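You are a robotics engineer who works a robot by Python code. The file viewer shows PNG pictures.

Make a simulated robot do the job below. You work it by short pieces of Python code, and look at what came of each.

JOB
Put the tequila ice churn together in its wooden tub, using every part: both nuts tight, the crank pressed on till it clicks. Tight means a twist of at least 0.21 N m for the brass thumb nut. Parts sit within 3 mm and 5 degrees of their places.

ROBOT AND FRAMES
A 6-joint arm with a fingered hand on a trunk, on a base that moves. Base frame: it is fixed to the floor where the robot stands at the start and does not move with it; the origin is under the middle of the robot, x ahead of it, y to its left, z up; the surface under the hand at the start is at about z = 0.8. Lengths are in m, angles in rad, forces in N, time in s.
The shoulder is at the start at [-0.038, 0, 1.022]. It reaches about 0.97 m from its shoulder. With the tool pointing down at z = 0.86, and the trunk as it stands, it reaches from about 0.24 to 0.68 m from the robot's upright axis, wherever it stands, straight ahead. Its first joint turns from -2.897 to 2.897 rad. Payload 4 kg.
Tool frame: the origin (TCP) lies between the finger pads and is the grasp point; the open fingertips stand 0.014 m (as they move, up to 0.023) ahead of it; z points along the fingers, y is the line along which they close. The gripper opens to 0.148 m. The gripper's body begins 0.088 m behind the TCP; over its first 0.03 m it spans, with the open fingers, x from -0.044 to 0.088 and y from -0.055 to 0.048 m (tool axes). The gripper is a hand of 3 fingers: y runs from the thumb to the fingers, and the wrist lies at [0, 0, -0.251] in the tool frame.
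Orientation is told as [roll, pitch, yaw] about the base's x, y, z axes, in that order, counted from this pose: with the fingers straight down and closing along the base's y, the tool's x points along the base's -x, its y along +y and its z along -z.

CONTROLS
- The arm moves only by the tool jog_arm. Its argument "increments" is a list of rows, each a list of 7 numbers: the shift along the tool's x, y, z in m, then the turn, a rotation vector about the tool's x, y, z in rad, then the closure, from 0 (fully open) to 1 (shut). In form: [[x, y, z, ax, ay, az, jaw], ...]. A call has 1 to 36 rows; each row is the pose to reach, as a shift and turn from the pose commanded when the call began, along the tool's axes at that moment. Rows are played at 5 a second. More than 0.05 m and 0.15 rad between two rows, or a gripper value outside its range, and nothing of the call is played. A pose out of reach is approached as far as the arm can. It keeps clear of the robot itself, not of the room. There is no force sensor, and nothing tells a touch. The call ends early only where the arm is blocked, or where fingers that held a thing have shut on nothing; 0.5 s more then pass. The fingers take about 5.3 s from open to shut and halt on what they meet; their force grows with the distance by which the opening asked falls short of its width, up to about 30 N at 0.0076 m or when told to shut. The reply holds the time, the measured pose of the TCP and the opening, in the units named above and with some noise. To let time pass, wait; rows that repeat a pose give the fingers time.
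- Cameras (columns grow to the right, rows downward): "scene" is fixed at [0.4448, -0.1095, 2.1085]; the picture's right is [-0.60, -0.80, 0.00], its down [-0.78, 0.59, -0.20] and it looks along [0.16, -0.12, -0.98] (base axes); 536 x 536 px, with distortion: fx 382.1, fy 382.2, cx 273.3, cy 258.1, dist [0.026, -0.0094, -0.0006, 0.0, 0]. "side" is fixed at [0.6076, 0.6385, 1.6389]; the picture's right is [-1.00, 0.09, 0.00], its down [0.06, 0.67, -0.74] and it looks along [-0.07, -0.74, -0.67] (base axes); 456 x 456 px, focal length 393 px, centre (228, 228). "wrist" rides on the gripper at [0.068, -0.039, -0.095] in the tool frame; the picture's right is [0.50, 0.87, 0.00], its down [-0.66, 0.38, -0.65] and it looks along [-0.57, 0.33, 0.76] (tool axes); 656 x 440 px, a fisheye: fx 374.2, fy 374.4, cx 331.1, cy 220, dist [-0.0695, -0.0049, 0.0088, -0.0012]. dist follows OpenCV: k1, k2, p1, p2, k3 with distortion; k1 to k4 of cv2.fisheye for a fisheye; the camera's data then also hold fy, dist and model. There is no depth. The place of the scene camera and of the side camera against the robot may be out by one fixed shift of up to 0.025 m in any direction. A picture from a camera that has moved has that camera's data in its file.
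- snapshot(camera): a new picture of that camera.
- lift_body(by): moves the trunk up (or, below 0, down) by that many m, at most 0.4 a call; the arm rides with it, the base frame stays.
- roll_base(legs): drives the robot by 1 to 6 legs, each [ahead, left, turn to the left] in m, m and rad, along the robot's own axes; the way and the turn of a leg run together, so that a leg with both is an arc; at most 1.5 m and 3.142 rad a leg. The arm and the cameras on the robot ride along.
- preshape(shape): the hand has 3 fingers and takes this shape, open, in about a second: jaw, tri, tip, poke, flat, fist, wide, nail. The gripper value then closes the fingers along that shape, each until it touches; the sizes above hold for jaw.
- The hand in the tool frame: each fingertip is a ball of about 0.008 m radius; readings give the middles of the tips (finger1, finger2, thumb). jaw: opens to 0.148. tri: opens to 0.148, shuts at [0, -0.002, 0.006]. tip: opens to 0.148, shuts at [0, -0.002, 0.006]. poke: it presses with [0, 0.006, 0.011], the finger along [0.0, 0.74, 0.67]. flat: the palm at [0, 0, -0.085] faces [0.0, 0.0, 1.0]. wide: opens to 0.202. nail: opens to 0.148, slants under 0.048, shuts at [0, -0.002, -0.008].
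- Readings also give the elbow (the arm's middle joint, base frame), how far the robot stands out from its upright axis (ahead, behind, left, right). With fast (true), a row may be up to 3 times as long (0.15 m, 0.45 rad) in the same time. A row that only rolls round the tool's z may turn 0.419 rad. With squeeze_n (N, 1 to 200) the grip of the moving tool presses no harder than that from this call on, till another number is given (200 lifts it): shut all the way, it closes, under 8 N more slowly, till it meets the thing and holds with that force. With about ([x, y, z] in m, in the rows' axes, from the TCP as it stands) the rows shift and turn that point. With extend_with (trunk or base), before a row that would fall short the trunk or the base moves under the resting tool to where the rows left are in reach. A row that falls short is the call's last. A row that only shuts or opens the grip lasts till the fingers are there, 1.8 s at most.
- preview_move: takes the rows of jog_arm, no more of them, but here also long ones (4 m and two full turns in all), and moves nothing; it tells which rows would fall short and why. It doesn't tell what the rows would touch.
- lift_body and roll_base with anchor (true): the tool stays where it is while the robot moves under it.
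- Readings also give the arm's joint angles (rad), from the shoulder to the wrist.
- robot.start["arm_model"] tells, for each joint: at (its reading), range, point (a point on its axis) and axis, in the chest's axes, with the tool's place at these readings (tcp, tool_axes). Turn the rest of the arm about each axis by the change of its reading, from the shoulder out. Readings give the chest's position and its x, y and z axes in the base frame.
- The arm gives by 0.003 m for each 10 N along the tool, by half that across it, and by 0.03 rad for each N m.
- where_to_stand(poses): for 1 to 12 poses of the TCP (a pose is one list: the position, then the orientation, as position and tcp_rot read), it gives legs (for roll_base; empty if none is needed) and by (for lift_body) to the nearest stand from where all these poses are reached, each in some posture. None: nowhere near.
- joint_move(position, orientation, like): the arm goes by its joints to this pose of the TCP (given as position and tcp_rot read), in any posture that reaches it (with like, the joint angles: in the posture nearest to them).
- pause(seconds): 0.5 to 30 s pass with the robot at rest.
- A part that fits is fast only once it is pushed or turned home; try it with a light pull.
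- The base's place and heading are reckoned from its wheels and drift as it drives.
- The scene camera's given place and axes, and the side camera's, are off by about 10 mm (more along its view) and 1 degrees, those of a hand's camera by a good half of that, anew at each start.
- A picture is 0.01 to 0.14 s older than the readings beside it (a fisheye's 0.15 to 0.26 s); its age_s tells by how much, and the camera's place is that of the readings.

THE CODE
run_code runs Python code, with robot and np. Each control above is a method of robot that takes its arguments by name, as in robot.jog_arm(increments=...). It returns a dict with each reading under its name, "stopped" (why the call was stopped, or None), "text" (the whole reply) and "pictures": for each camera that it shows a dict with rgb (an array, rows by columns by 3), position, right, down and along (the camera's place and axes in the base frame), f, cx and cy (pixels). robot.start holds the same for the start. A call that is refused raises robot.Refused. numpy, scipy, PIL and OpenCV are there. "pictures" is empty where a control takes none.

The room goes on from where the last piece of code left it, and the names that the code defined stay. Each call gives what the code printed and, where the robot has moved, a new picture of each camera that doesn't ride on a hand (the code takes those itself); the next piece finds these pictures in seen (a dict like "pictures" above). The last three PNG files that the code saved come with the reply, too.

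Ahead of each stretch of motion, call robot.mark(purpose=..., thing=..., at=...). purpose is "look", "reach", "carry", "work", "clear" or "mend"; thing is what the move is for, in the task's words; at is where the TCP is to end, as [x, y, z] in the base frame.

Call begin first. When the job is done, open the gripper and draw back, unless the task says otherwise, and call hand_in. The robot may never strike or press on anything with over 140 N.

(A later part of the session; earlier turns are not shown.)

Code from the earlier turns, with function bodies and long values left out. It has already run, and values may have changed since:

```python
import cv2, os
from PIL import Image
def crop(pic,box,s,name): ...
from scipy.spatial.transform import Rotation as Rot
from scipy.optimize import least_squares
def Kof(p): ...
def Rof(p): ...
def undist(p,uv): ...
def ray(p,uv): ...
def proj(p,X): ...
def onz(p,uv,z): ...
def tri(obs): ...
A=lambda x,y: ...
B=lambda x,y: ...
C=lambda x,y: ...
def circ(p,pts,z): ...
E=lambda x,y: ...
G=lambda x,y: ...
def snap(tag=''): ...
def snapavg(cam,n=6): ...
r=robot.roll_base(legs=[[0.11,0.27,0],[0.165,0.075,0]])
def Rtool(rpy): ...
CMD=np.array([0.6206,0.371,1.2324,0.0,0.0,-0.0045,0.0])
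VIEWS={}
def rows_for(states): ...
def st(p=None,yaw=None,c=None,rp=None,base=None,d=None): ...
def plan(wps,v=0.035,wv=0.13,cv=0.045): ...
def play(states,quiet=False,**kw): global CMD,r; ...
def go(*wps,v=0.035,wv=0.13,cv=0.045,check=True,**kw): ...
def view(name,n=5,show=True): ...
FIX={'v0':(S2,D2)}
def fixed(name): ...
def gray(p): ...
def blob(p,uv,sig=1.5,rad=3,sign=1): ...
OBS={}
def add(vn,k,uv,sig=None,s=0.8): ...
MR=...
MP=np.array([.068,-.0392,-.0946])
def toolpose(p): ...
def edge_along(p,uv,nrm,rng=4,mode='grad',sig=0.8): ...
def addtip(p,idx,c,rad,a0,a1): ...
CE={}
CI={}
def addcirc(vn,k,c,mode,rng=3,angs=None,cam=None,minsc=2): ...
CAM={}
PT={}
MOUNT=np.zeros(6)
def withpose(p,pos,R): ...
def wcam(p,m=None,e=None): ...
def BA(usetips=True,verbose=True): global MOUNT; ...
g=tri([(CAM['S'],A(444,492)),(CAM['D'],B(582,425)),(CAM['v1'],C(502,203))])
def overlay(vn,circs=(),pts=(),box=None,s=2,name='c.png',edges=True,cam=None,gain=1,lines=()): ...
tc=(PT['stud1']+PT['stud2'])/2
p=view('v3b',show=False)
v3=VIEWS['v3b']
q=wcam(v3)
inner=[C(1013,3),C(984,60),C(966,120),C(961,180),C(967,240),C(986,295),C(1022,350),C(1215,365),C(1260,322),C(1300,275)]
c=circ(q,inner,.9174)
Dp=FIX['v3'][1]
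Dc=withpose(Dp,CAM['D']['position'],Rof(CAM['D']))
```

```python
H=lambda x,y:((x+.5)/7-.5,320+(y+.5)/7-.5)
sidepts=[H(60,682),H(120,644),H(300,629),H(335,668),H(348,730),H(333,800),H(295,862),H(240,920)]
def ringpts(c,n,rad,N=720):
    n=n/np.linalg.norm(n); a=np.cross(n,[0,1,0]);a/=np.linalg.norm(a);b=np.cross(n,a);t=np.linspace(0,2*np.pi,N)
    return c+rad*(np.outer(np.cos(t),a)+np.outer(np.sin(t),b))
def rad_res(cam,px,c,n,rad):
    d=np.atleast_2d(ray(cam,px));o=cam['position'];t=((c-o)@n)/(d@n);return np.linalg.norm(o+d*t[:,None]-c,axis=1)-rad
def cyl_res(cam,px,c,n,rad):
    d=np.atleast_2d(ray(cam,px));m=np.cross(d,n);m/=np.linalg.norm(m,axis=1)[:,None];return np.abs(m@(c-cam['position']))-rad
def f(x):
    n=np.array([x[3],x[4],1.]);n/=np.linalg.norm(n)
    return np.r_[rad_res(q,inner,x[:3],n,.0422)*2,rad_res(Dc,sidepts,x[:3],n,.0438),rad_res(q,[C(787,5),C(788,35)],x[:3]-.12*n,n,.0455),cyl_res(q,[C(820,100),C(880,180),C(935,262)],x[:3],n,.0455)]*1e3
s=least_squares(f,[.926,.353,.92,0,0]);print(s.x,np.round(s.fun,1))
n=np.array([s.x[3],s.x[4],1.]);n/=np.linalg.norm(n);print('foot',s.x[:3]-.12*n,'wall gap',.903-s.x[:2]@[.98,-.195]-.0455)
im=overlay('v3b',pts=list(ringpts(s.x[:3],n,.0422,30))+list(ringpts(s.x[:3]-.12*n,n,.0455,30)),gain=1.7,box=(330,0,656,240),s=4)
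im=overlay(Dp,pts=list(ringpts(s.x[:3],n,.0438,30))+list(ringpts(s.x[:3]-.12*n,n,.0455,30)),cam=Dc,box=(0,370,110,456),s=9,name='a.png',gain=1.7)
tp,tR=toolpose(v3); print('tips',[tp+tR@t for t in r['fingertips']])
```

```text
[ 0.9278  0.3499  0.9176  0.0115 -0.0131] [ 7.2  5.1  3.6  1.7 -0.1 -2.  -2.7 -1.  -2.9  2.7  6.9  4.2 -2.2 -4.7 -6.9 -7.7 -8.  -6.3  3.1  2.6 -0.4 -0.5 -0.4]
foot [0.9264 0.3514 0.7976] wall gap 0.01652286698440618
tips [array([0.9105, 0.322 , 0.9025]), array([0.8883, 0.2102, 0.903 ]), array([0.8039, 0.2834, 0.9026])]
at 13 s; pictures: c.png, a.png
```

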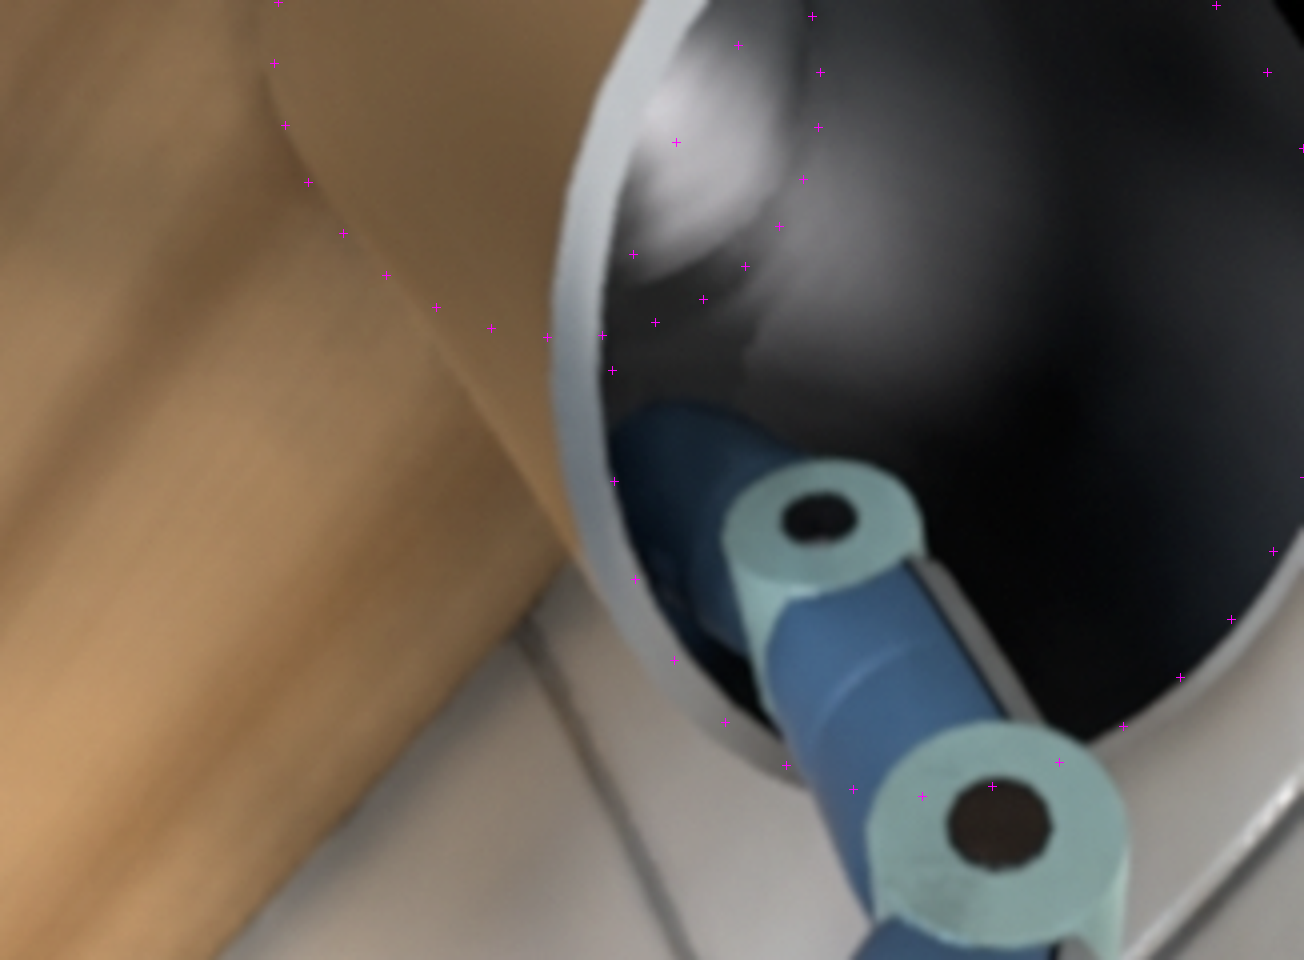

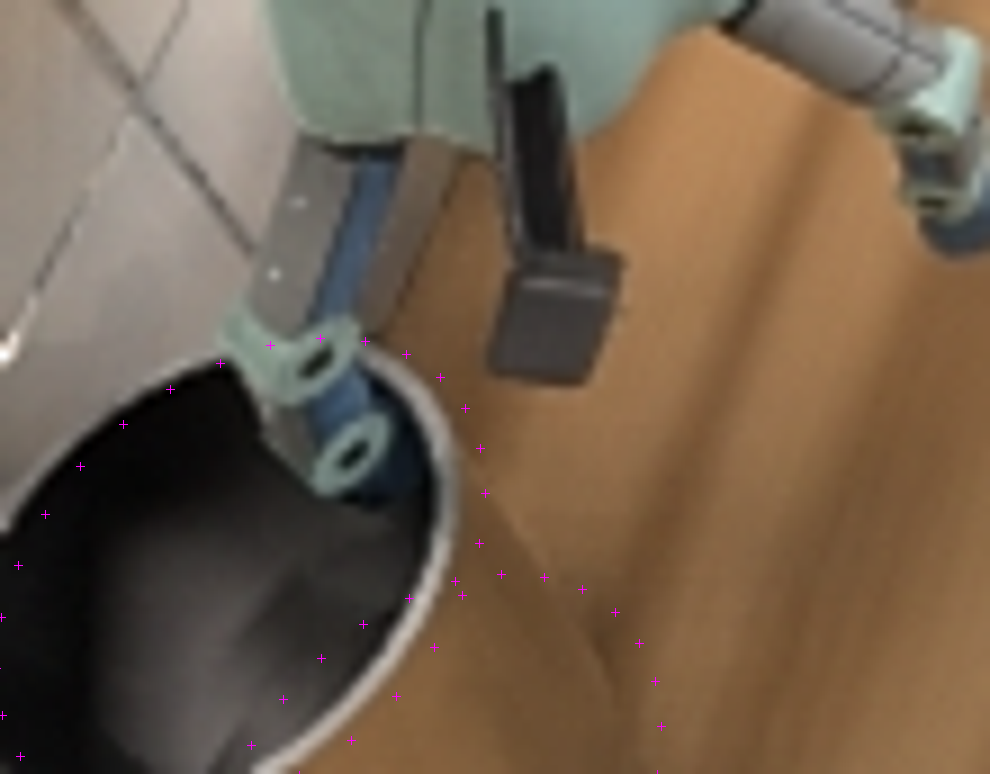

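```python
def f1(x):
    n=np.array([x[3],x[4],1.]);n/=np.linalg.norm(n)
    return np.r_[rad_res(q,inner,x[:3],n,.0422)*2,rad_res(Dc,sidepts,x[:3],n,.0438)]*1e3
for i0 in([0,0],[.2,.2],[-.2,-.2],[.2,-.2],[-.2,.2]):
    s=least_squares(f1,[.926,.353,.92]+i0);print(s.x,s.cost)
print('side only',circ(Dc,sidepts,.9174))
sn=robot.snapshot(camera='side');print(sn['text'],sn['taken']);Dn=sn['pictures']['side']
print(np.abs(Dn['rgb'][400:,:70].astype(float)-Dp['rgb'][400:,:70]).mean(), np.abs(VIEWS['v3']['rgb'][:200,460:].astype(float)-v3['rgb'][:200,460:]).mean())
n=np.array([s.x[3],s.x[4],1.]);n/=np.linalg.norm(n);print('foot',s.x[:3]-.12*n,np.round(s.fun,1))
tips=[tp+tR@t for t in r['fingertips']]
im=overlay('v3b',pts=list(ringpts(s.x[:3],n,.0422,30))+list(ringpts(s.x[:3]-.12*n,n,.0455,30))+tips,gain=1.7,box=(330,0,656,240),s=4)
im=overlay(Dn,pts=list(ringpts(s.x[:3],n,.0438,30))+list(ringpts(s.x[:3]-.12*n,n,.0455,30))+tips,cam=Dc,box=(0,370,120,456),s=9,name='a.png',gain=1.7)
```

```text
[ 0.9347  0.3469  0.9073 -0.1309 -0.0507] 163.7638313589422
[ 0.9347  0.3469  0.9073 -0.1309 -0.0507] 163.76383139990887
[ 0.9347  0.3469  0.9073 -0.1309 -0.0507] 163.7638313301496
[ 0.9347  0.3469  0.9073 -0.1309 -0.0507] 163.76383132770513
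[ 0.9347  0.3469  0.9073 -0.1309 -0.0507] 163.76383147475846
side only [0.9346 0.3476 0.0428]
taken 
0.6531462585034014 1.0551360544217687
foot [0.9503 0.3529 0.7884] [ 8.8  4.1  1.2 -0.9 -1.7 -1.8  0.3 -0.7 -3.8  1.8  3.9  3.2  1.9 -1.  -4.5 -6.9 -8.  -6.6]
at 13 s; pictures: c.png, a.png
```

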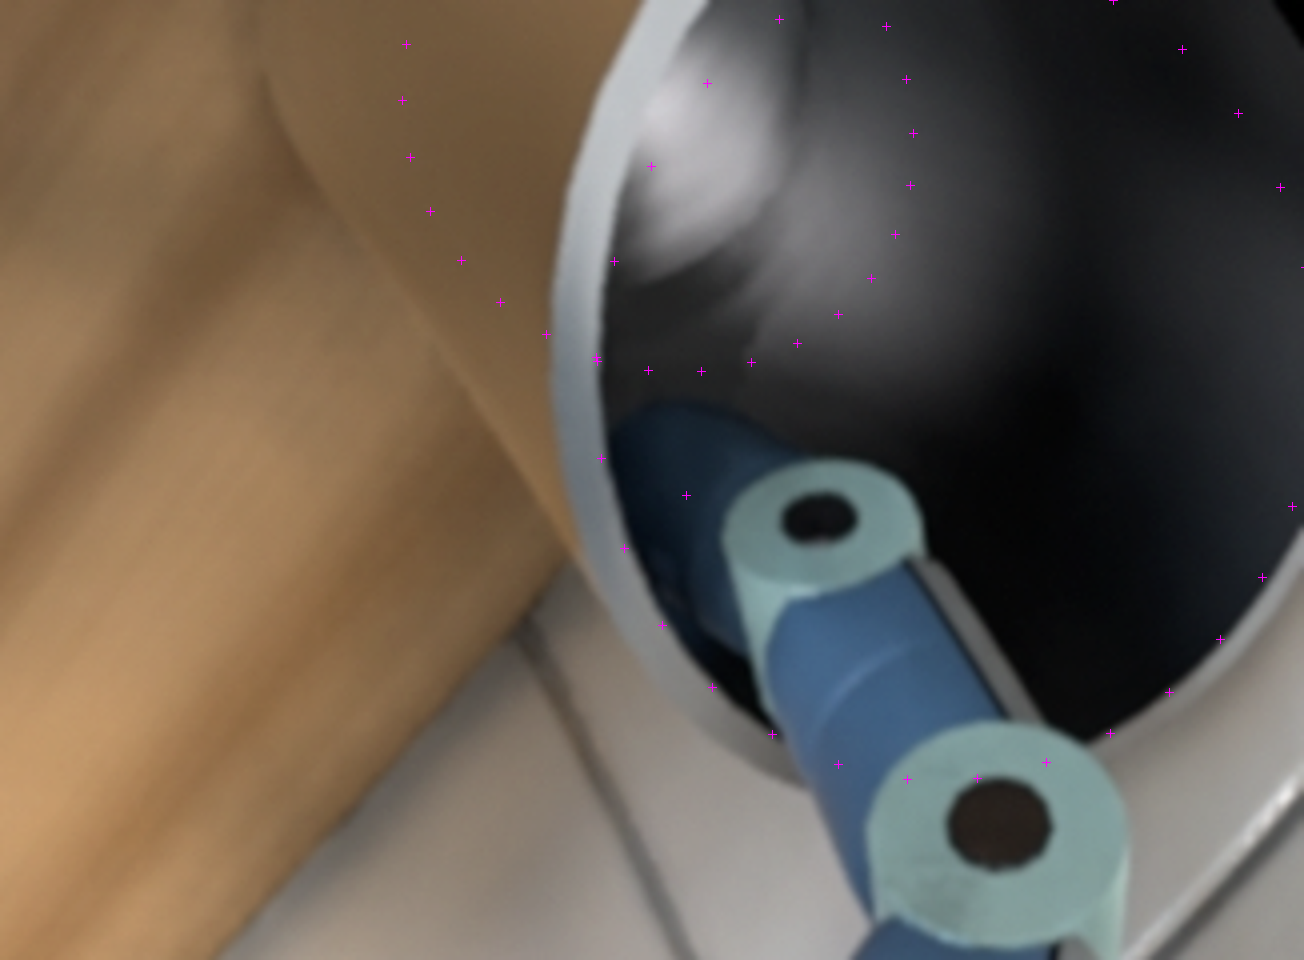

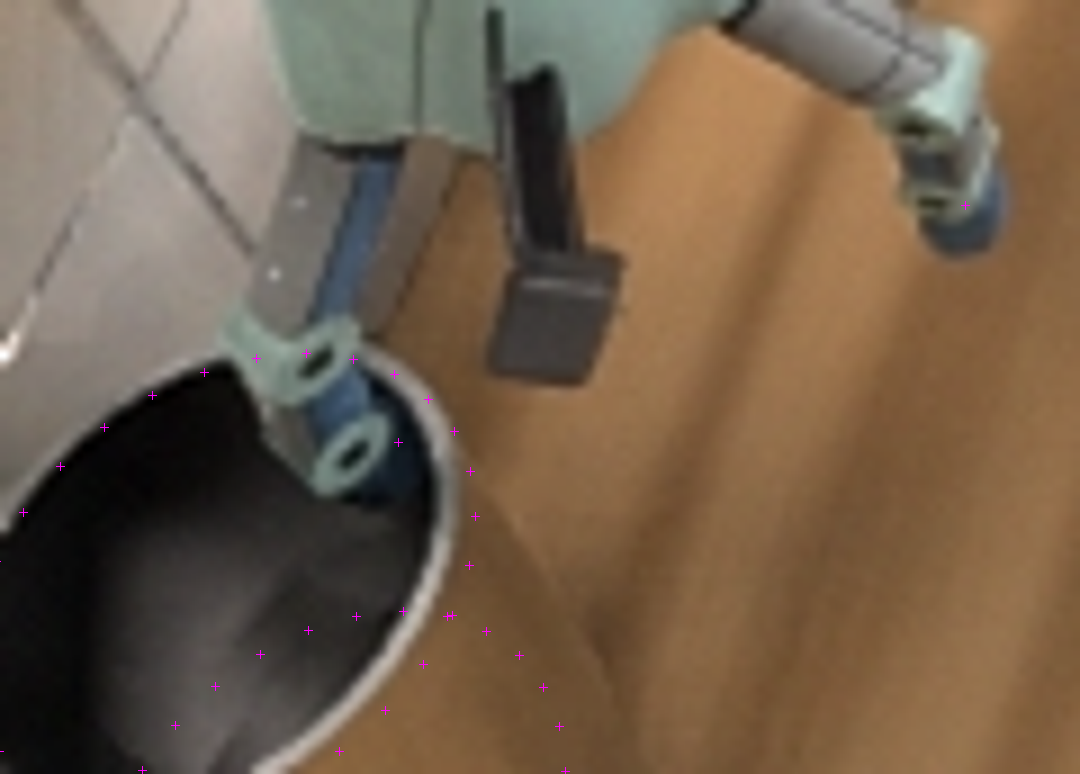

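```python
def toolray(p,uv):
    n=undist(p,uv); d=np.c_[n,np.ones(len(n))]@(Rot.from_rotvec(MOUNT[3:]).as_matrix()@MR).T
    return MP+MOUNT[:3],d/np.linalg.norm(d,axis=1)[:,None]
for vn,px in [('v1',[C(214,411),C(240,246)]),('v2',[C(184,413),C(263,258)]),('v3',[C(179,413),C(310,280)])]:
    o,d=toolray(VIEWS[vn],px); print(vn,[np.round(o+dd*(xx-o[0])/dd[0],4) for dd,xx in zip(d,(.0115,.0105))])
def f2(x):
    n=np.array([0,0,1.])
    return np.r_[rad_res(q,inner,x[:3],n,.0422),rad_res(q,[C(787,5),C(788,35)],x[:3]-.12*n,n,.0455),cyl_res(q,[C(820,100),C(880,180),C(935,262)],x[:3],n,.0455)]*1e3
s=least_squares(f2,[.926,.353,.92]);print(s.x,np.round(s.fun,1))
print('tile',tri([(CAM['v0'],C(471,514)),(CAM['v1'],C(1281,254))]), tri([(CAM['v1'],C(716,585)),(CAM['v2'],C(722,615))]), tri([(CAM['v1'],C(1281,254)),(CAM['v2'],C(1229,55))]))
E3=onz(q,[C(492,757),C(600,655),C(700,552),C(800,440),C(900,325),C(938,282)],.797);print(E3,E3[:,:2]@[.9808,-.195])
ims=[]
for vn in('v0','v1','v2'):
    tp,tR=toolpose(VIEWS[vn]);tips=[tp+tR@t for t in VIEWS[vn]['read']['fingertips']];u=proj(Dc,tp).round().astype(int)
    ims.append(overlay(FIX[vn][1],pts=tips+[tp+tR@[0,0,-.251]],cam=Dc,box=(int(u[0]-80),int(u[1]-50),int(u[0]+80),int(u[1]+40)),s=5,name=None,gain=1.5))
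Image.fromarray(np.vstack(ims)).save('a.png')
```

```text
v1 [array([ 0.0115, -0.0647, -0.0491]), array([ 0.0105, -0.0769, -0.0183])]
v2 [array([ 0.0115, -0.0677, -0.0512]), array([ 0.0105, -0.0725, -0.0187])]
v3 [array([ 0.0115, -0.0682, -0.0515]), array([ 0.0105, -0.0643, -0.019 ])]
[0.9229 0.3536 0.9211] [-0.5 -0.7 -0.5 -0.5 -0.4 -0.4  0.2  0.5 -1.3  0.3  1.   1.1 -0.3 -0.   0.3]
tile (array([0.4593, 0.311 , 1.4105]), [[-208.3, 105.4], [-1008.8, 320.2]]) (array([0.9413, 0.1032, 0.9295]), [[0.0, 0.1], [-0.1, -0.2]]) (array([0.5953, 0.3228, 1.3322]), [[-815.7, 522.9], [-955.0, 490.5]])
[[ 0.8823 -0.1439  0.797 ]
 [ 0.9173  0.0212  0.797 ]
 [ 0.9364  0.1181  0.797 ]
 [ 0.9495  0.1916  0.797 ]
 [ 0.9608  0.2519  0.797 ]
 [ 0.9653  0.2728  0.797 ]] [0.8934 0.8956 0.8954 0.8939 0.8932 0.8936]
at 13 s; pictures: a.png
```

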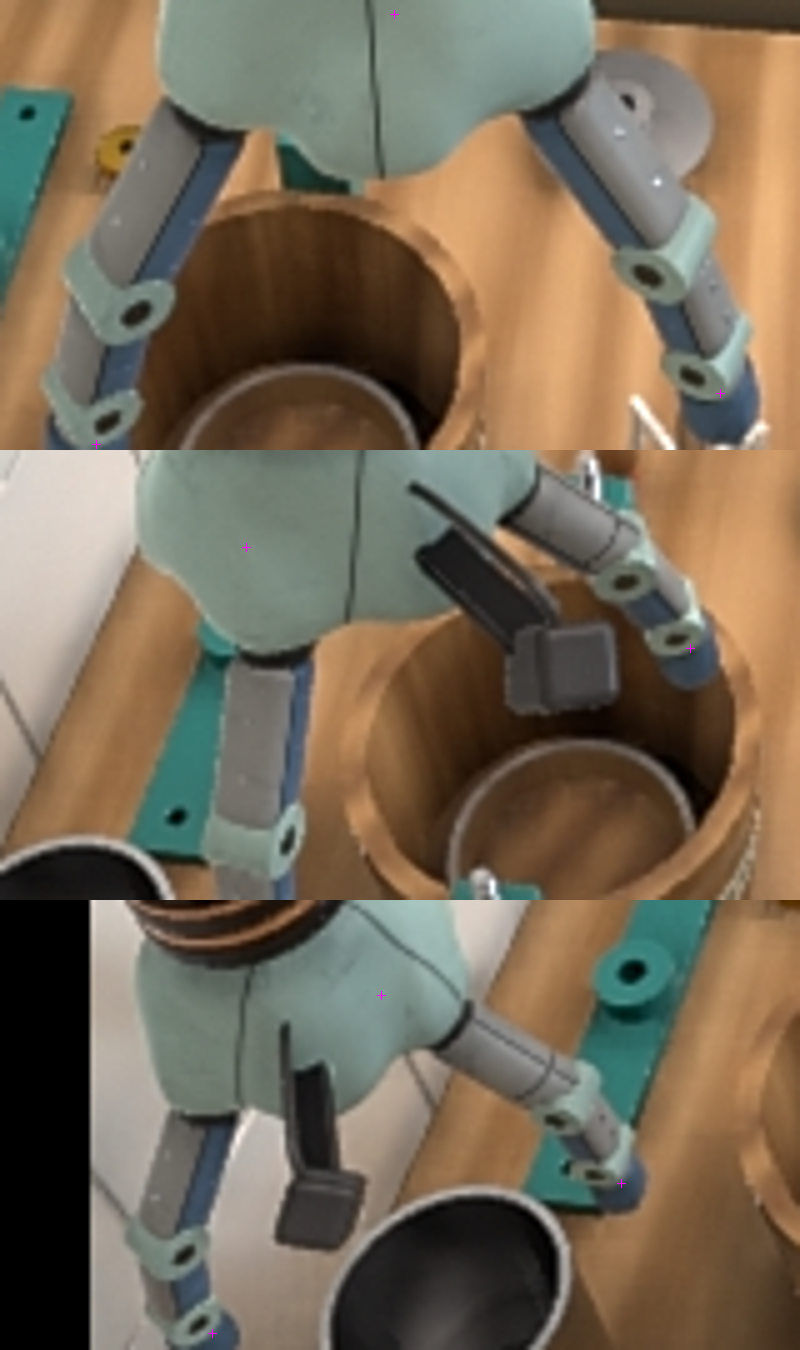

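```python
robot.mark(purpose='mend',thing='steel can, which shifted toward the wall',at=[0.925,0.352,0.91])
go(st([.871,.276,.935],c=0.21),st([.885,.30,.968],c=0.2),st([.912,.343,.975],c=0.2),v=0.025)
p=view('v4'); fixed('v4'); print(toolpose(p)[0]-CMD[:3])
overlay('v4',[np.r_[.923,.3536,.921,.0438],np.r_[.9346,.3476,.9174,.0438]],[PT[k] for k in('stud1','stud2','br1','brc','br2','nutB')])
overlay(FIX['v4'][1],[np.r_[.923,.3536,.921,.0438],np.r_[.9346,.3476,.9174,.0438]],cam=Dc,box=(0,340,140,456),s=7,name='a.png',gain=1.5);
```

```text
t 15.2 cmd [ 0.912  0.343  0.975  0.     0.    -1.77   0.2  ] 
  err mm [ 0.7 -0.9  2.1] rot [0.0, -0.004, -1.769] w 0.117 q [-0.003, 0.803, 0.0, 0.99, -0.005, 1.213, 0.197] 
  tips [[0.058, 0.0343, 0.0059], [-0.0585, 0.0329, 0.0062], [-0.0003, -0.0669, 0.0061]] chest [0.2218, 0.3465, 1.1261] [0.2788, 0.3447, -0.007]
[ 0.0004 -0.0016  0.0011]
at 15 s; pictures: scene, side, c.png, a.png
```

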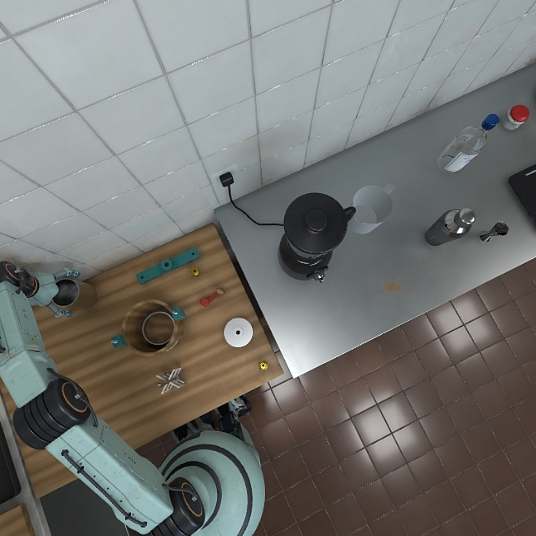

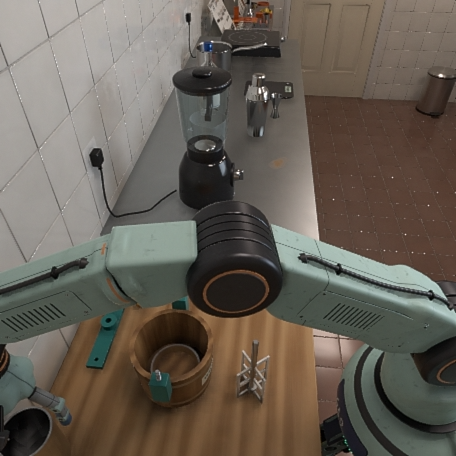

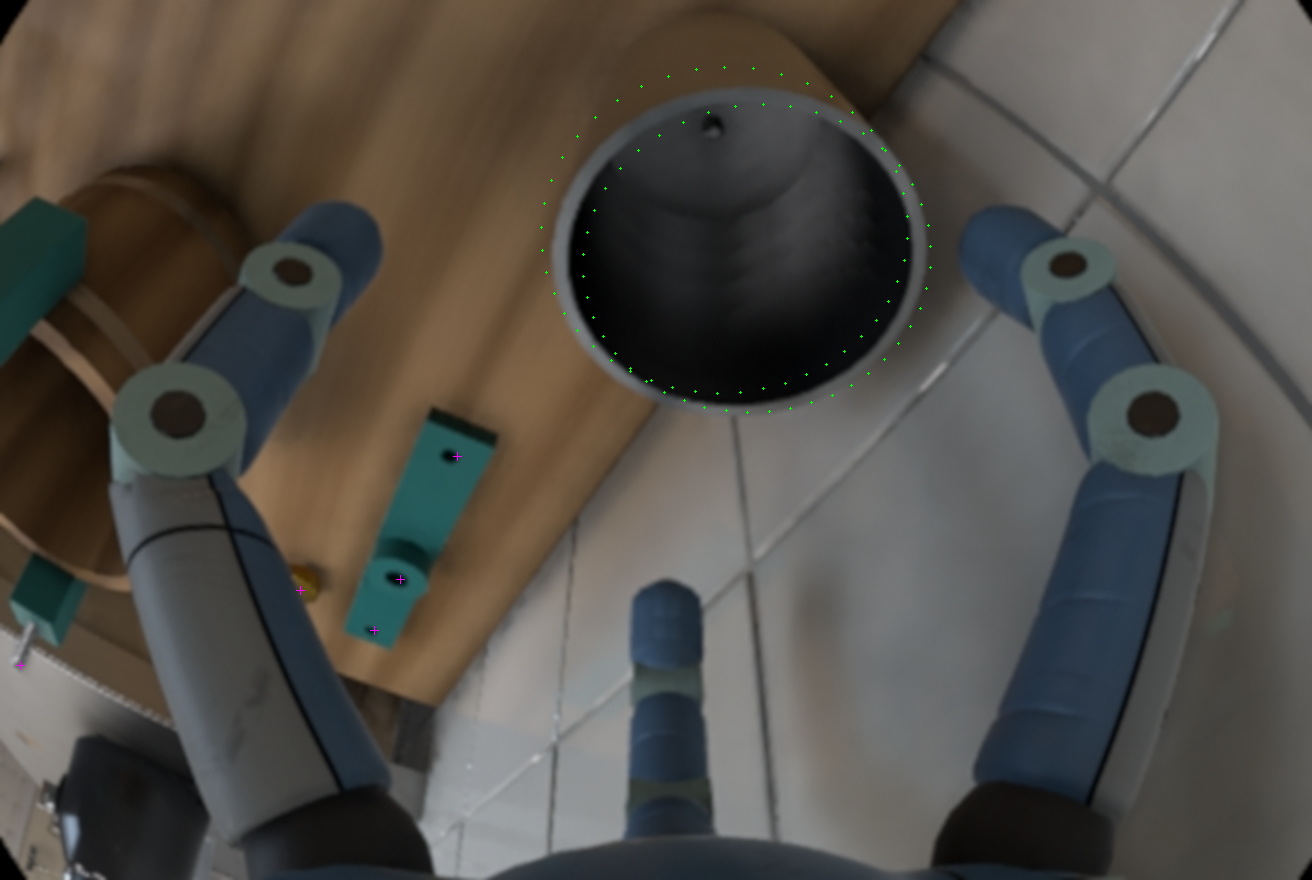

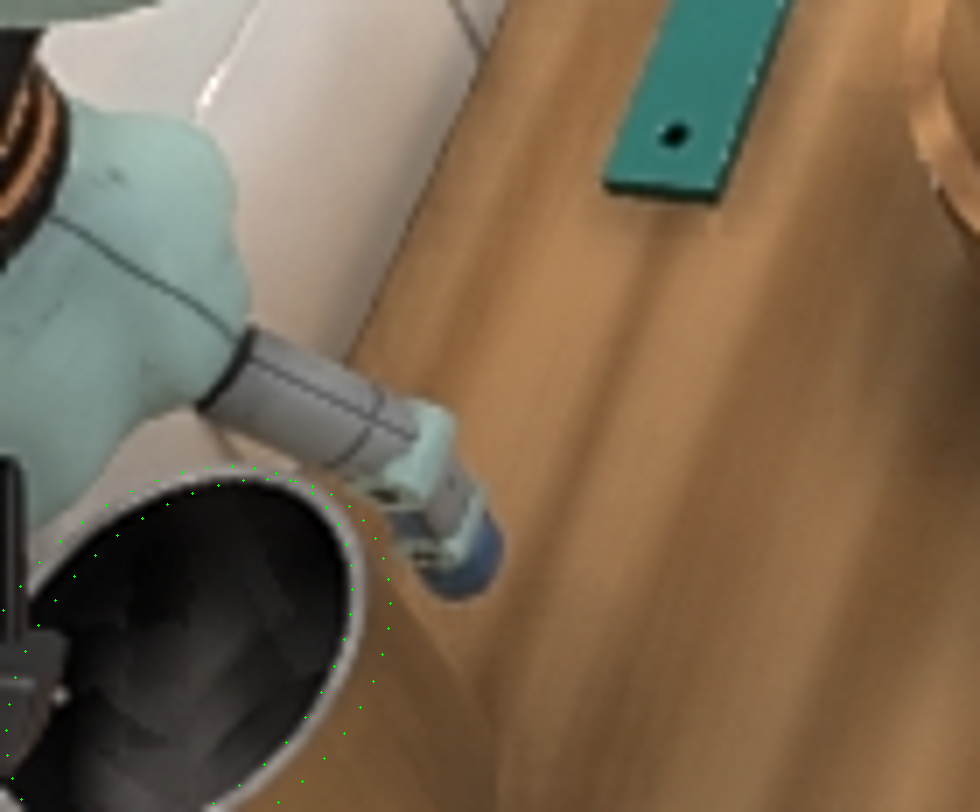

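```python
for vn,k,uv in [('v4','t1',(750,567)),('v4','t3',(555,743)),('v4','t2',(1101,189)),('v1','t2',(1135,343)),('v0','t2',(471,514)),('v2','t2',(1229,55)),('v1','t3',(716,585)),('v2','t3',(722,615))]: add(vn,k,C(*uv))
add('v4','br2',C(449,456),2.5);add('v4','brc',C(396,578),3);add('v4','br1',C(370,630),1.6);add('v4','stud1',C(17,662))
def pnp(p,obs,sp=.003,sr=.003):
    def f(e): 
        q=wcam(p,e=e); return np.r_[np.ravel([(proj(q,X)-uv)/s for X,uv,s in obs]),e[:3]/sp,e[3:]/sr]
    s=least_squares(f,np.zeros(6),x_scale=.001,loss='soft_l1'); return s.x,np.round(s.fun[:-6],1)
v4=VIEWS['v4']
e,rs=pnp(v4,[(PT[k],*OBS[(v,k)]) for v,k in OBS if v=='v4' and k in PT]);print(e,rs)
q=wcam(v4,e=e)
c=circ(q,[C(560,255),C(920,250),C(740,96),C(740,409)],.9174);print(c)
pts=addcirc('v4','can2',np.r_[c[:2],.9174,.0422],'up',4,cam=q,angs=np.arange(170,420,10));print('inner',circ(q,pts,.9174),circ(wcam(v4),pts,.9174))
del CE[('v4','can2')]
VIEWS['D4']=FIX['v4'][1];VIEWS['S4']=FIX['v4'][0]
pd=addcirc('D4',None,np.r_[c[:2],.9174,.0438],'ridge',2.5,cam=CAM['D'],angs=np.arange(140,330,10));print('side',circ(CAM['D'],pd,.9174))
ps_=addcirc('S4',None,np.r_[c[:2],.9174,.0438],'ridge',2,cam=CAM['S'],angs=np.arange(170,330,10));print('scene',circ(CAM['S'],ps_,.9174))
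BA()
print([ (k,PT[k][:2]@[.9808,-.195]) for k in('t1','t2','t3')], c[:2]@[.9808,-.195])
```

```text
[ 0.0027  0.0001 -0.0001  0.0017 -0.0003 -0.0003] [-0.7  0.1  3.2 -0.  -0.4 -0.1 -0.  -0.3 -0.6  1.1]
[0.9327 0.3478 0.0446]
inner [0.9326 0.3478 0.0429] [0.9299 0.3475 0.0429]
side [0.9337 0.3493 0.0445]
scene [0.9333 0.3479 0.0441]
D {}
S {}
W0 {'stud2': [-0.6, 2.1]}
W1 {'stud2': [-0.1, 1.9]}
v0 {'stud2': [0.6, -1.6], 't2': [-1.2, 0.2]}
v1 {'t2': [-10.1, 9.6]}
v2 {'stud1': [-0.3, -1.0]}
v4 {}
S can 36 med 0.14; D can 36 med 0.08; v0 can 36 med 0.16; v1 can 24 med 0.17; v2 can 36 med 0.41; S ring 36 med 0.1; D ring 27 med 0.11; v0 ring 19 med 0.14; v1 ring 28 med 0.1; 
cost 87.90470638005236 mount [ 0.0041 -0.0054 -0.0083 -0.005   0.0017 -0.0061  0.0013  0.0012 -0.0077  0.0092] 
sd [0.0004 0.0004 0.0006 0.0016 0.0016 0.002  0.0019 0.0018 0.0025 0.0003]
br1 [ 0.8267 -0.0358  0.8059]; br2 [0.8639 0.1519 0.8062]; brc [0.8448 0.058  0.8225]; hub [0.6634 0.0292 0.8132]; lid [ 0.5139 -0.0031  0.8168]; nutA [ 0.3778 -0.0059  0.8097]; nutB [ 0.7726 -0.0054  0.8095]; shaft [0.5185 0.248  0.9788]; stud1 [0.663  0.1027 0.9793]; stud2 [0.7002 0.2899 0.9789]; t1 [0.9721 0.2549 0.9275]; t2 [1.0087 0.4086 0.9209]; t3 [0.9419 0.1009 0.9274]; tbr [ 0.8809 -0.1504  0.7973]; 
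can [0.8686 0.2701 0.9182 0.0437]
ring [0.6819 0.1961 0.8256 0.0524]
[('t1', np.float64(0.9037762661011521)), ('t2', np.float64(0.9096717722306337)), ('t3', np.float64(0.9041578649831556))] 0.8469999728329761
at 15 s; pictures: none, as the robot has not moved
```

```python
del OBS[('v1','t2')]
robot.mark(purpose='reach',thing='steel can of the churn',at=[0.93,0.3485,0.908])
go(st([.928,.3485,.945],c=0.22),st([.930,.3485,.908],c=0.24),v=0.018)
p=view('v5'); fixed('v5'); print(toolpose(p)[0]-CMD[:3])
overlay('v5',[np.r_[.933,.348,.918,.0438]],[PT[k] for k in('stud1','stud2','br1','brc','br2','nutB','t1','t2','t3')]);
```

```text
t 16.8 cmd [ 0.93    0.3485  0.908   0.      0.     -1.77    0.24  ] 
  err mm [ 1.4  1.  -0.1] rot [0.0, -0.004, -1.769] w 0.1108 q [-0.012, 0.946, 0.0, 0.908, -0.005, 1.154, 0.208] 
  tips [[0.0564, 0.0327, 0.0066], [-0.0554, 0.032, 0.0062], [-0.0004, -0.064, 0.006]] chest [0.2219, 0.3465, 1.1261] [0.2788, 0.3447, -0.007]
[ 0.001   0.0002 -0.0003]
at 17 s; pictures: scene, side, c.png
```

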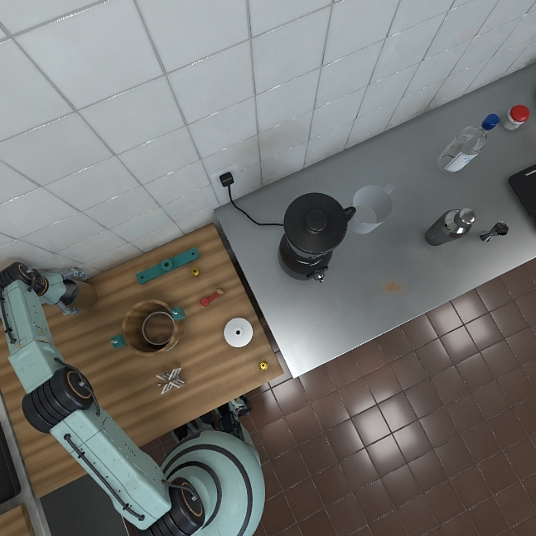

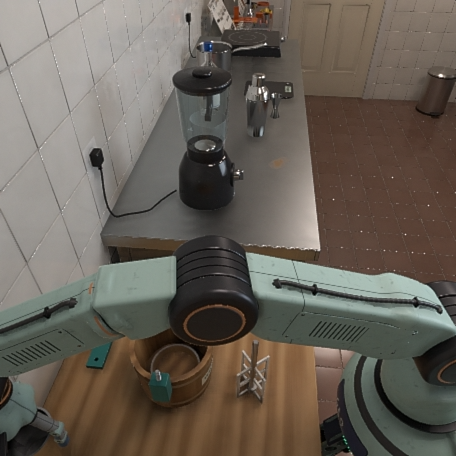

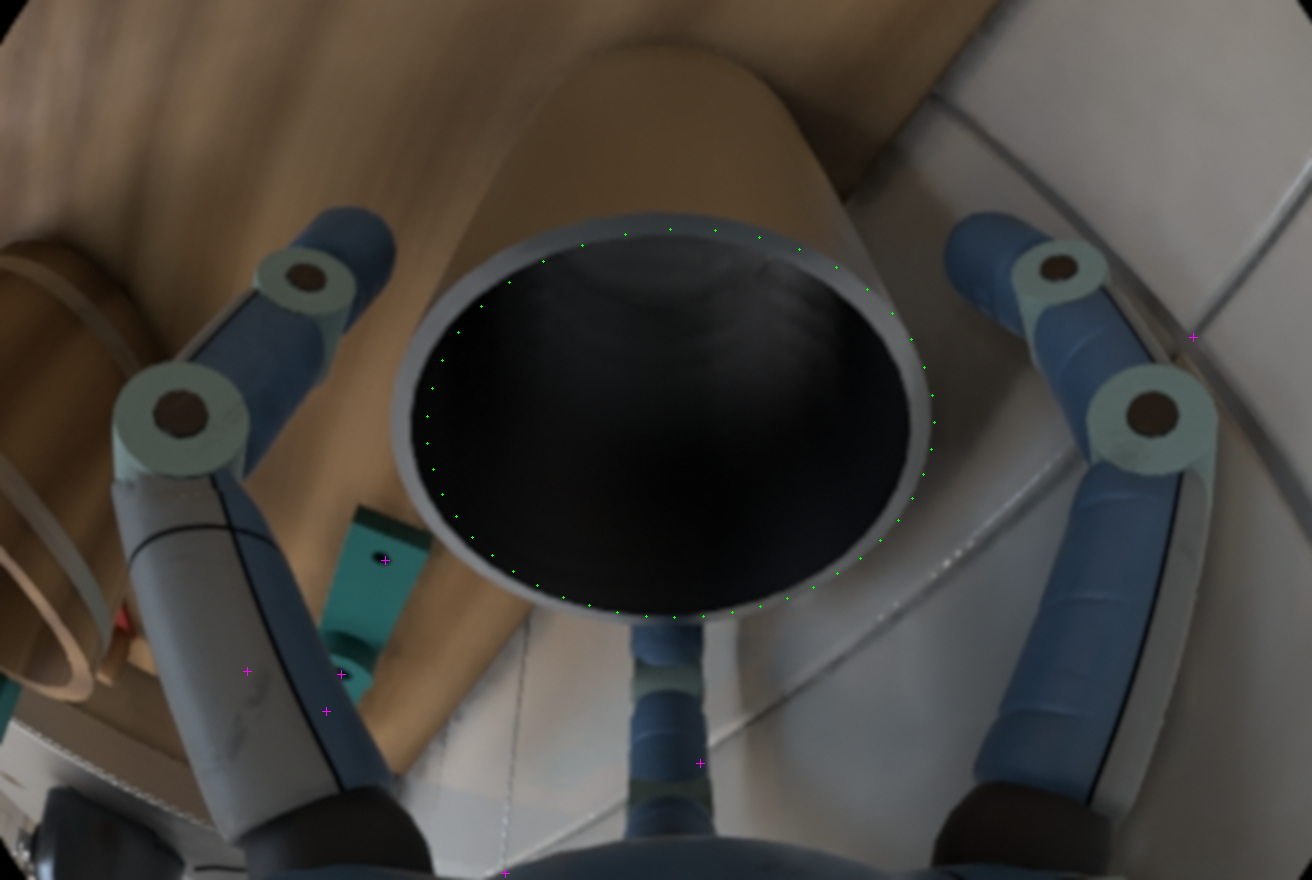

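```python
play([st(c=0.5)],squeeze_n=18)
p=view('v6')
def tcam(p): return withpose(p,MP+MOUNT[:3],Rot.from_rotvec(MOUNT[3:]).as_matrix()@MR)
def can_in_tool(vn,z0=-.012):
    p=VIEWS[vn];q=tcam(p)
    pts=addcirc(vn,None,np.r_[0,0,z0,.0422],'up',8,cam=q,minsc=5)
    def f(x):
        n=np.array([x[3],x[4],1.]);n/=np.linalg.norm(n);return rad_res(q,pts,x[:3],n,.0422)*1e3
    s=least_squares(f,[0,0,z0,0,0],loss='soft_l1',f_scale=.3);return s.x,np.median(np.abs(s.fun))
print(can_in_tool('v5'),can_in_tool('v6'))
```

```text
t 18.0 cmd [ 0.93    0.3485  0.908   0.      0.     -1.77    0.5   ] 
  err mm [1.6 0.8 0. ] rot [0.0, -0.004, -1.769] w 0.0852 q [-0.012, 0.946, 0.0, 0.906, -0.005, 1.154, 0.208] 
  tips [[0.0433, 0.0243, 0.0059], [-0.0413, 0.023, 0.0053], [-0.0001, -0.0528, 0.0062]] chest [0.222, 0.3465, 1.1261] [0.2788, 0.3447, -0.007]
(array([-0.0008, -0.0018, -0.0123,  0.0062, -0.0043]), np.float64(0.03903564961653047)) (array([-0.0008, -0.0026, -0.0143,  0.0085,  0.0022]), np.float64(0.04293818525327037))
at 18 s; pictures: scene, side, c.png
```

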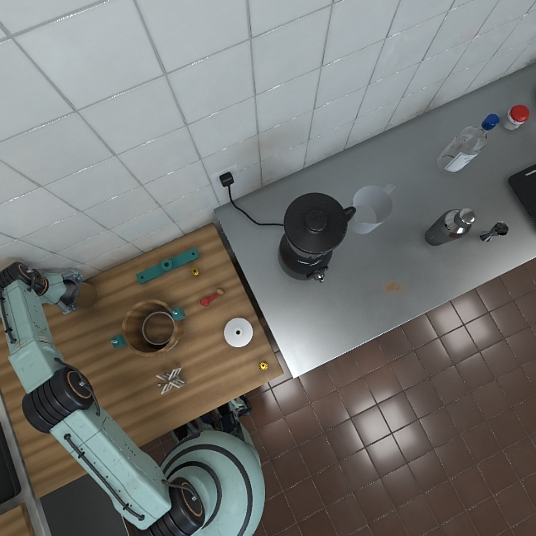

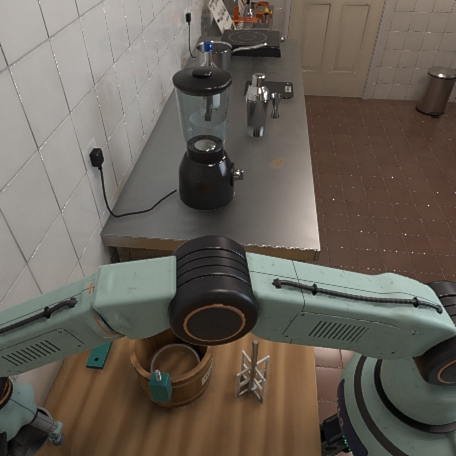

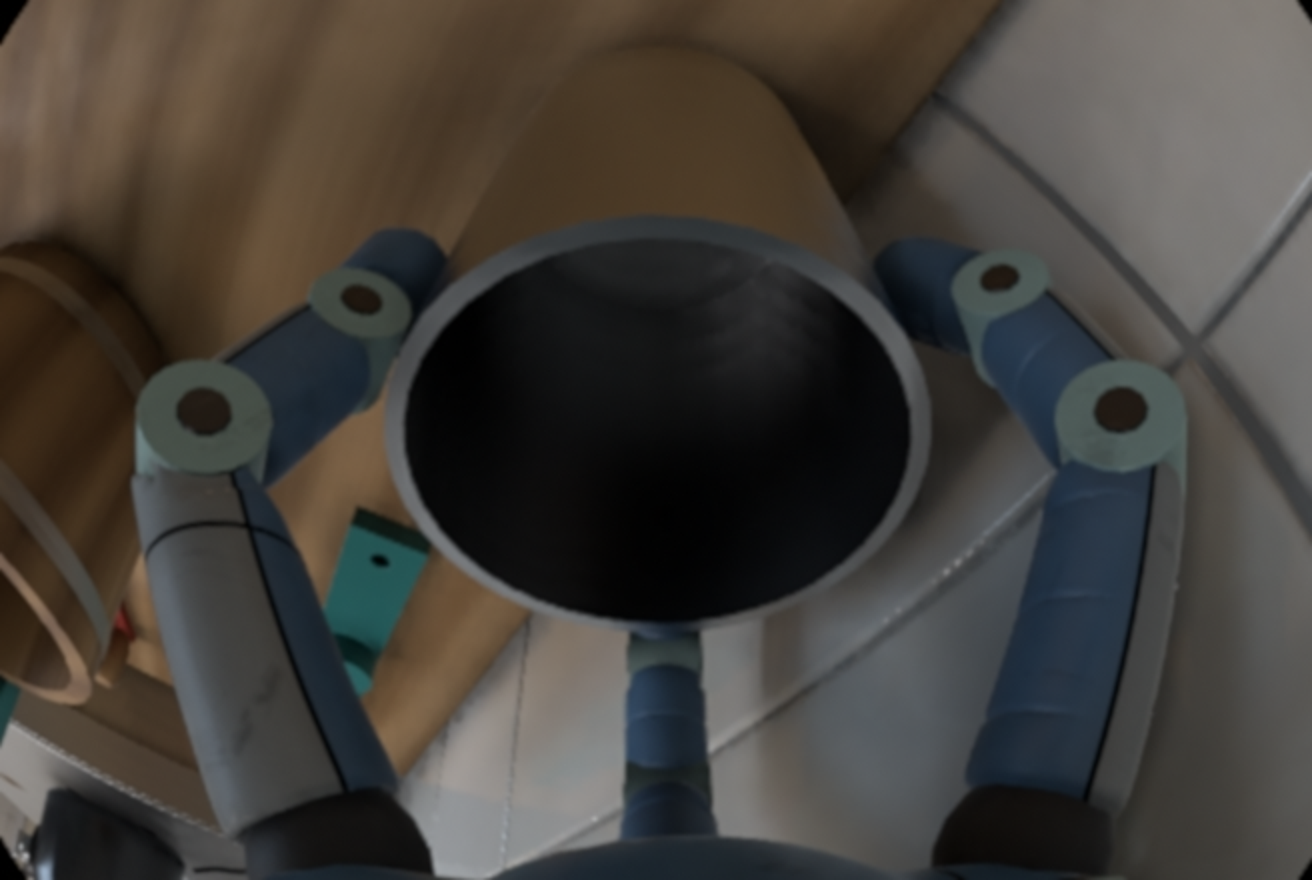

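```python
robot.mark(purpose='carry',thing='steel can into the wooden tub',at=[0.684,0.196,0.912])
go(st([.905,.335,.98]),st([.80,.22,1.075]),st([.684,.196,1.06]),v=0.032)
p=view('v7'); fixed('v7'); print(toolpose(p)[0]-CMD[:3]); print(can_in_tool('v7',-.014))
overlay('v7',[CI['ring'],np.r_[CI['ring'][:2],.918,.075]],[PT[k] for k in('stud1','stud2','br1','brc','br2','nutB','lid','nutA','hub')]);
```

```text
t 21.2 cmd [ 0.684  0.196  1.06   0.     0.    -1.77   0.5  ] 
  err mm [-0.3  1.5  0.7] rot [0.002, -0.004, -1.769] w 0.0852 q [0.344, 0.168, 0.0, 1.85, 0.052, 0.991, -0.176] 
  tips [[0.0433, 0.0243, 0.0059], [-0.0413, 0.023, 0.0053], [-0.0001, -0.0528, 0.0062]] chest [0.222, 0.3465, 1.1261] [0.2788, 0.3447, -0.007]
[0.0006 0.0006 0.0004]
(array([-0.0008, -0.0027, -0.0141,  0.0077,  0.0042]), np.float64(0.0365178884666334))
at 21 s; pictures: scene, side, c.png
```

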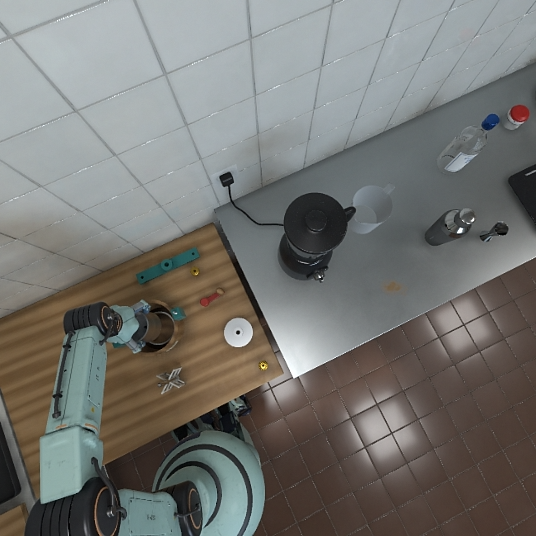

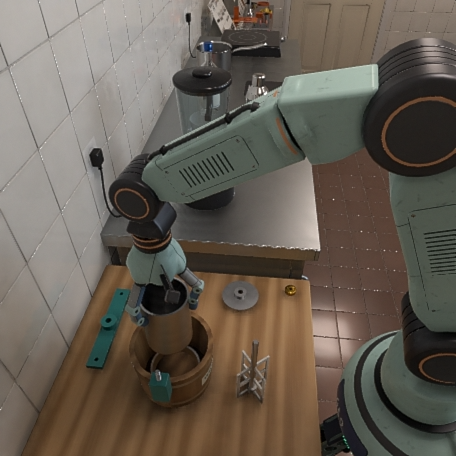

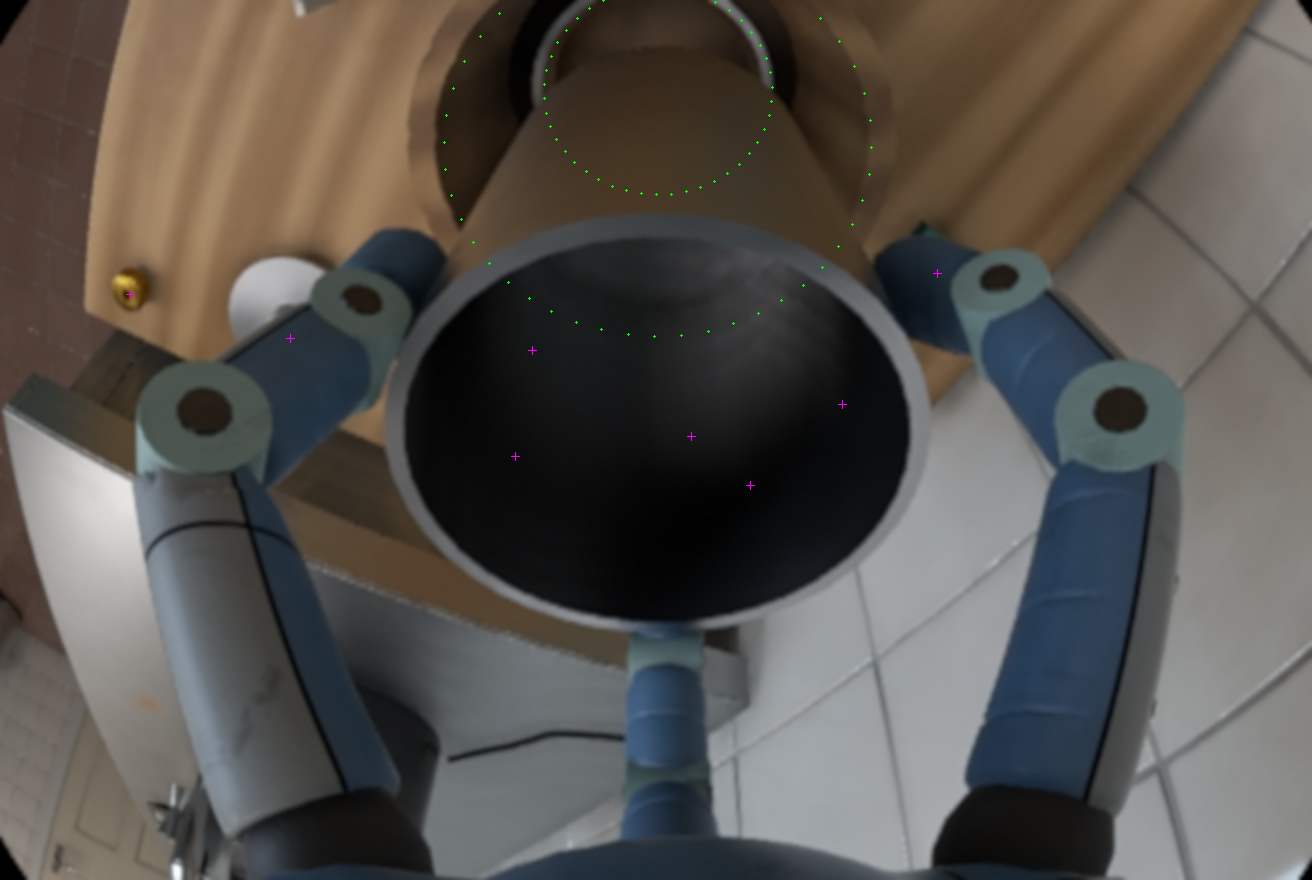

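```python
def fitc(vn,c0,mode,rng,angs,cam=None,fixr=False,minsc=4,ret=False):
    q=cam or wcam(VIEWS[vn]); c=np.array(c0,float)
    for it in range(2):
        pts=addcirc(vn,None,c,mode,rng if it==0 else min(rng,3),angs=angs,cam=q,minsc=minsc); Q=onz(q,pts,c[2])[:,:2]
        s=least_squares(lambda x:np.r_[(np.hypot(*(Q-x[:2]).T)-x[2])*1e3,(x[2]-c0[3])*(1e5 if fixr else 0)],c[[0,1,3]],loss='cauchy',f_scale=.4)
        c[[0,1,3]]=s.x
    if ret: return c,pts
    return c,len(pts),round(float(np.median(np.abs(s.fun))),2)
cr=fitc('v7',CI['ring'],'ridge',6,np.r_[20:75:4,145:200:4]);print(cr)
tp,tR=toolpose(VIEWS['v7']); cc=tp+tR@[0,-.0023,.106]; print(cc)
d=cr[0][:2]-cc[:2]; print(d)
assert np.abs(d).max()<.008
go(st(np.r_[CMD[:2]+d,1.01]),st(np.r_[CMD[:2]+d,.945]),v=0.028)
p=view('v8'); fixed('v8')
cr=fitc('v8',cr[0],'ridge',6,np.r_[45:175:4]);print(cr)
tp,tR=toolpose(p); cc=tp+tR@[0,-.0023,.106]; print(cc)
overlay('v8',[cr[0],np.r_[cc,.0455]],box=(180,0,480,160),s=4,gain=1.8);
```

```text
(array([0.6784, 0.1975, 0.8256, 0.053 ]), 26, 0.08)
[0.6824 0.1967 0.9544]
[-0.004   0.0008]
t 22.9 cmd [ 0.68    0.1968  0.945   0.      0.     -1.77    0.5   ] 
  err mm [-1.5  0.7 -0.8] rot [0.0, -0.004, -1.769] w 0.0851 q [0.339, 0.344, 0.0, 1.983, 0.066, 0.688, -0.194] 
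  tips [[0.0422, 0.0244, 0.0061], [-0.0413, 0.023, 0.0053], [-0.0001, -0.0528, 0.0062]] chest [0.222, 0.3465, 1.1261] [0.2788, 0.3447, -0.007]
(array([0.6815, 0.1975, 0.8256, 0.0546]), 33, 0.04)
[0.6769 0.1965 0.838 ]
at 23 s; pictures: scene, side, c.png
```

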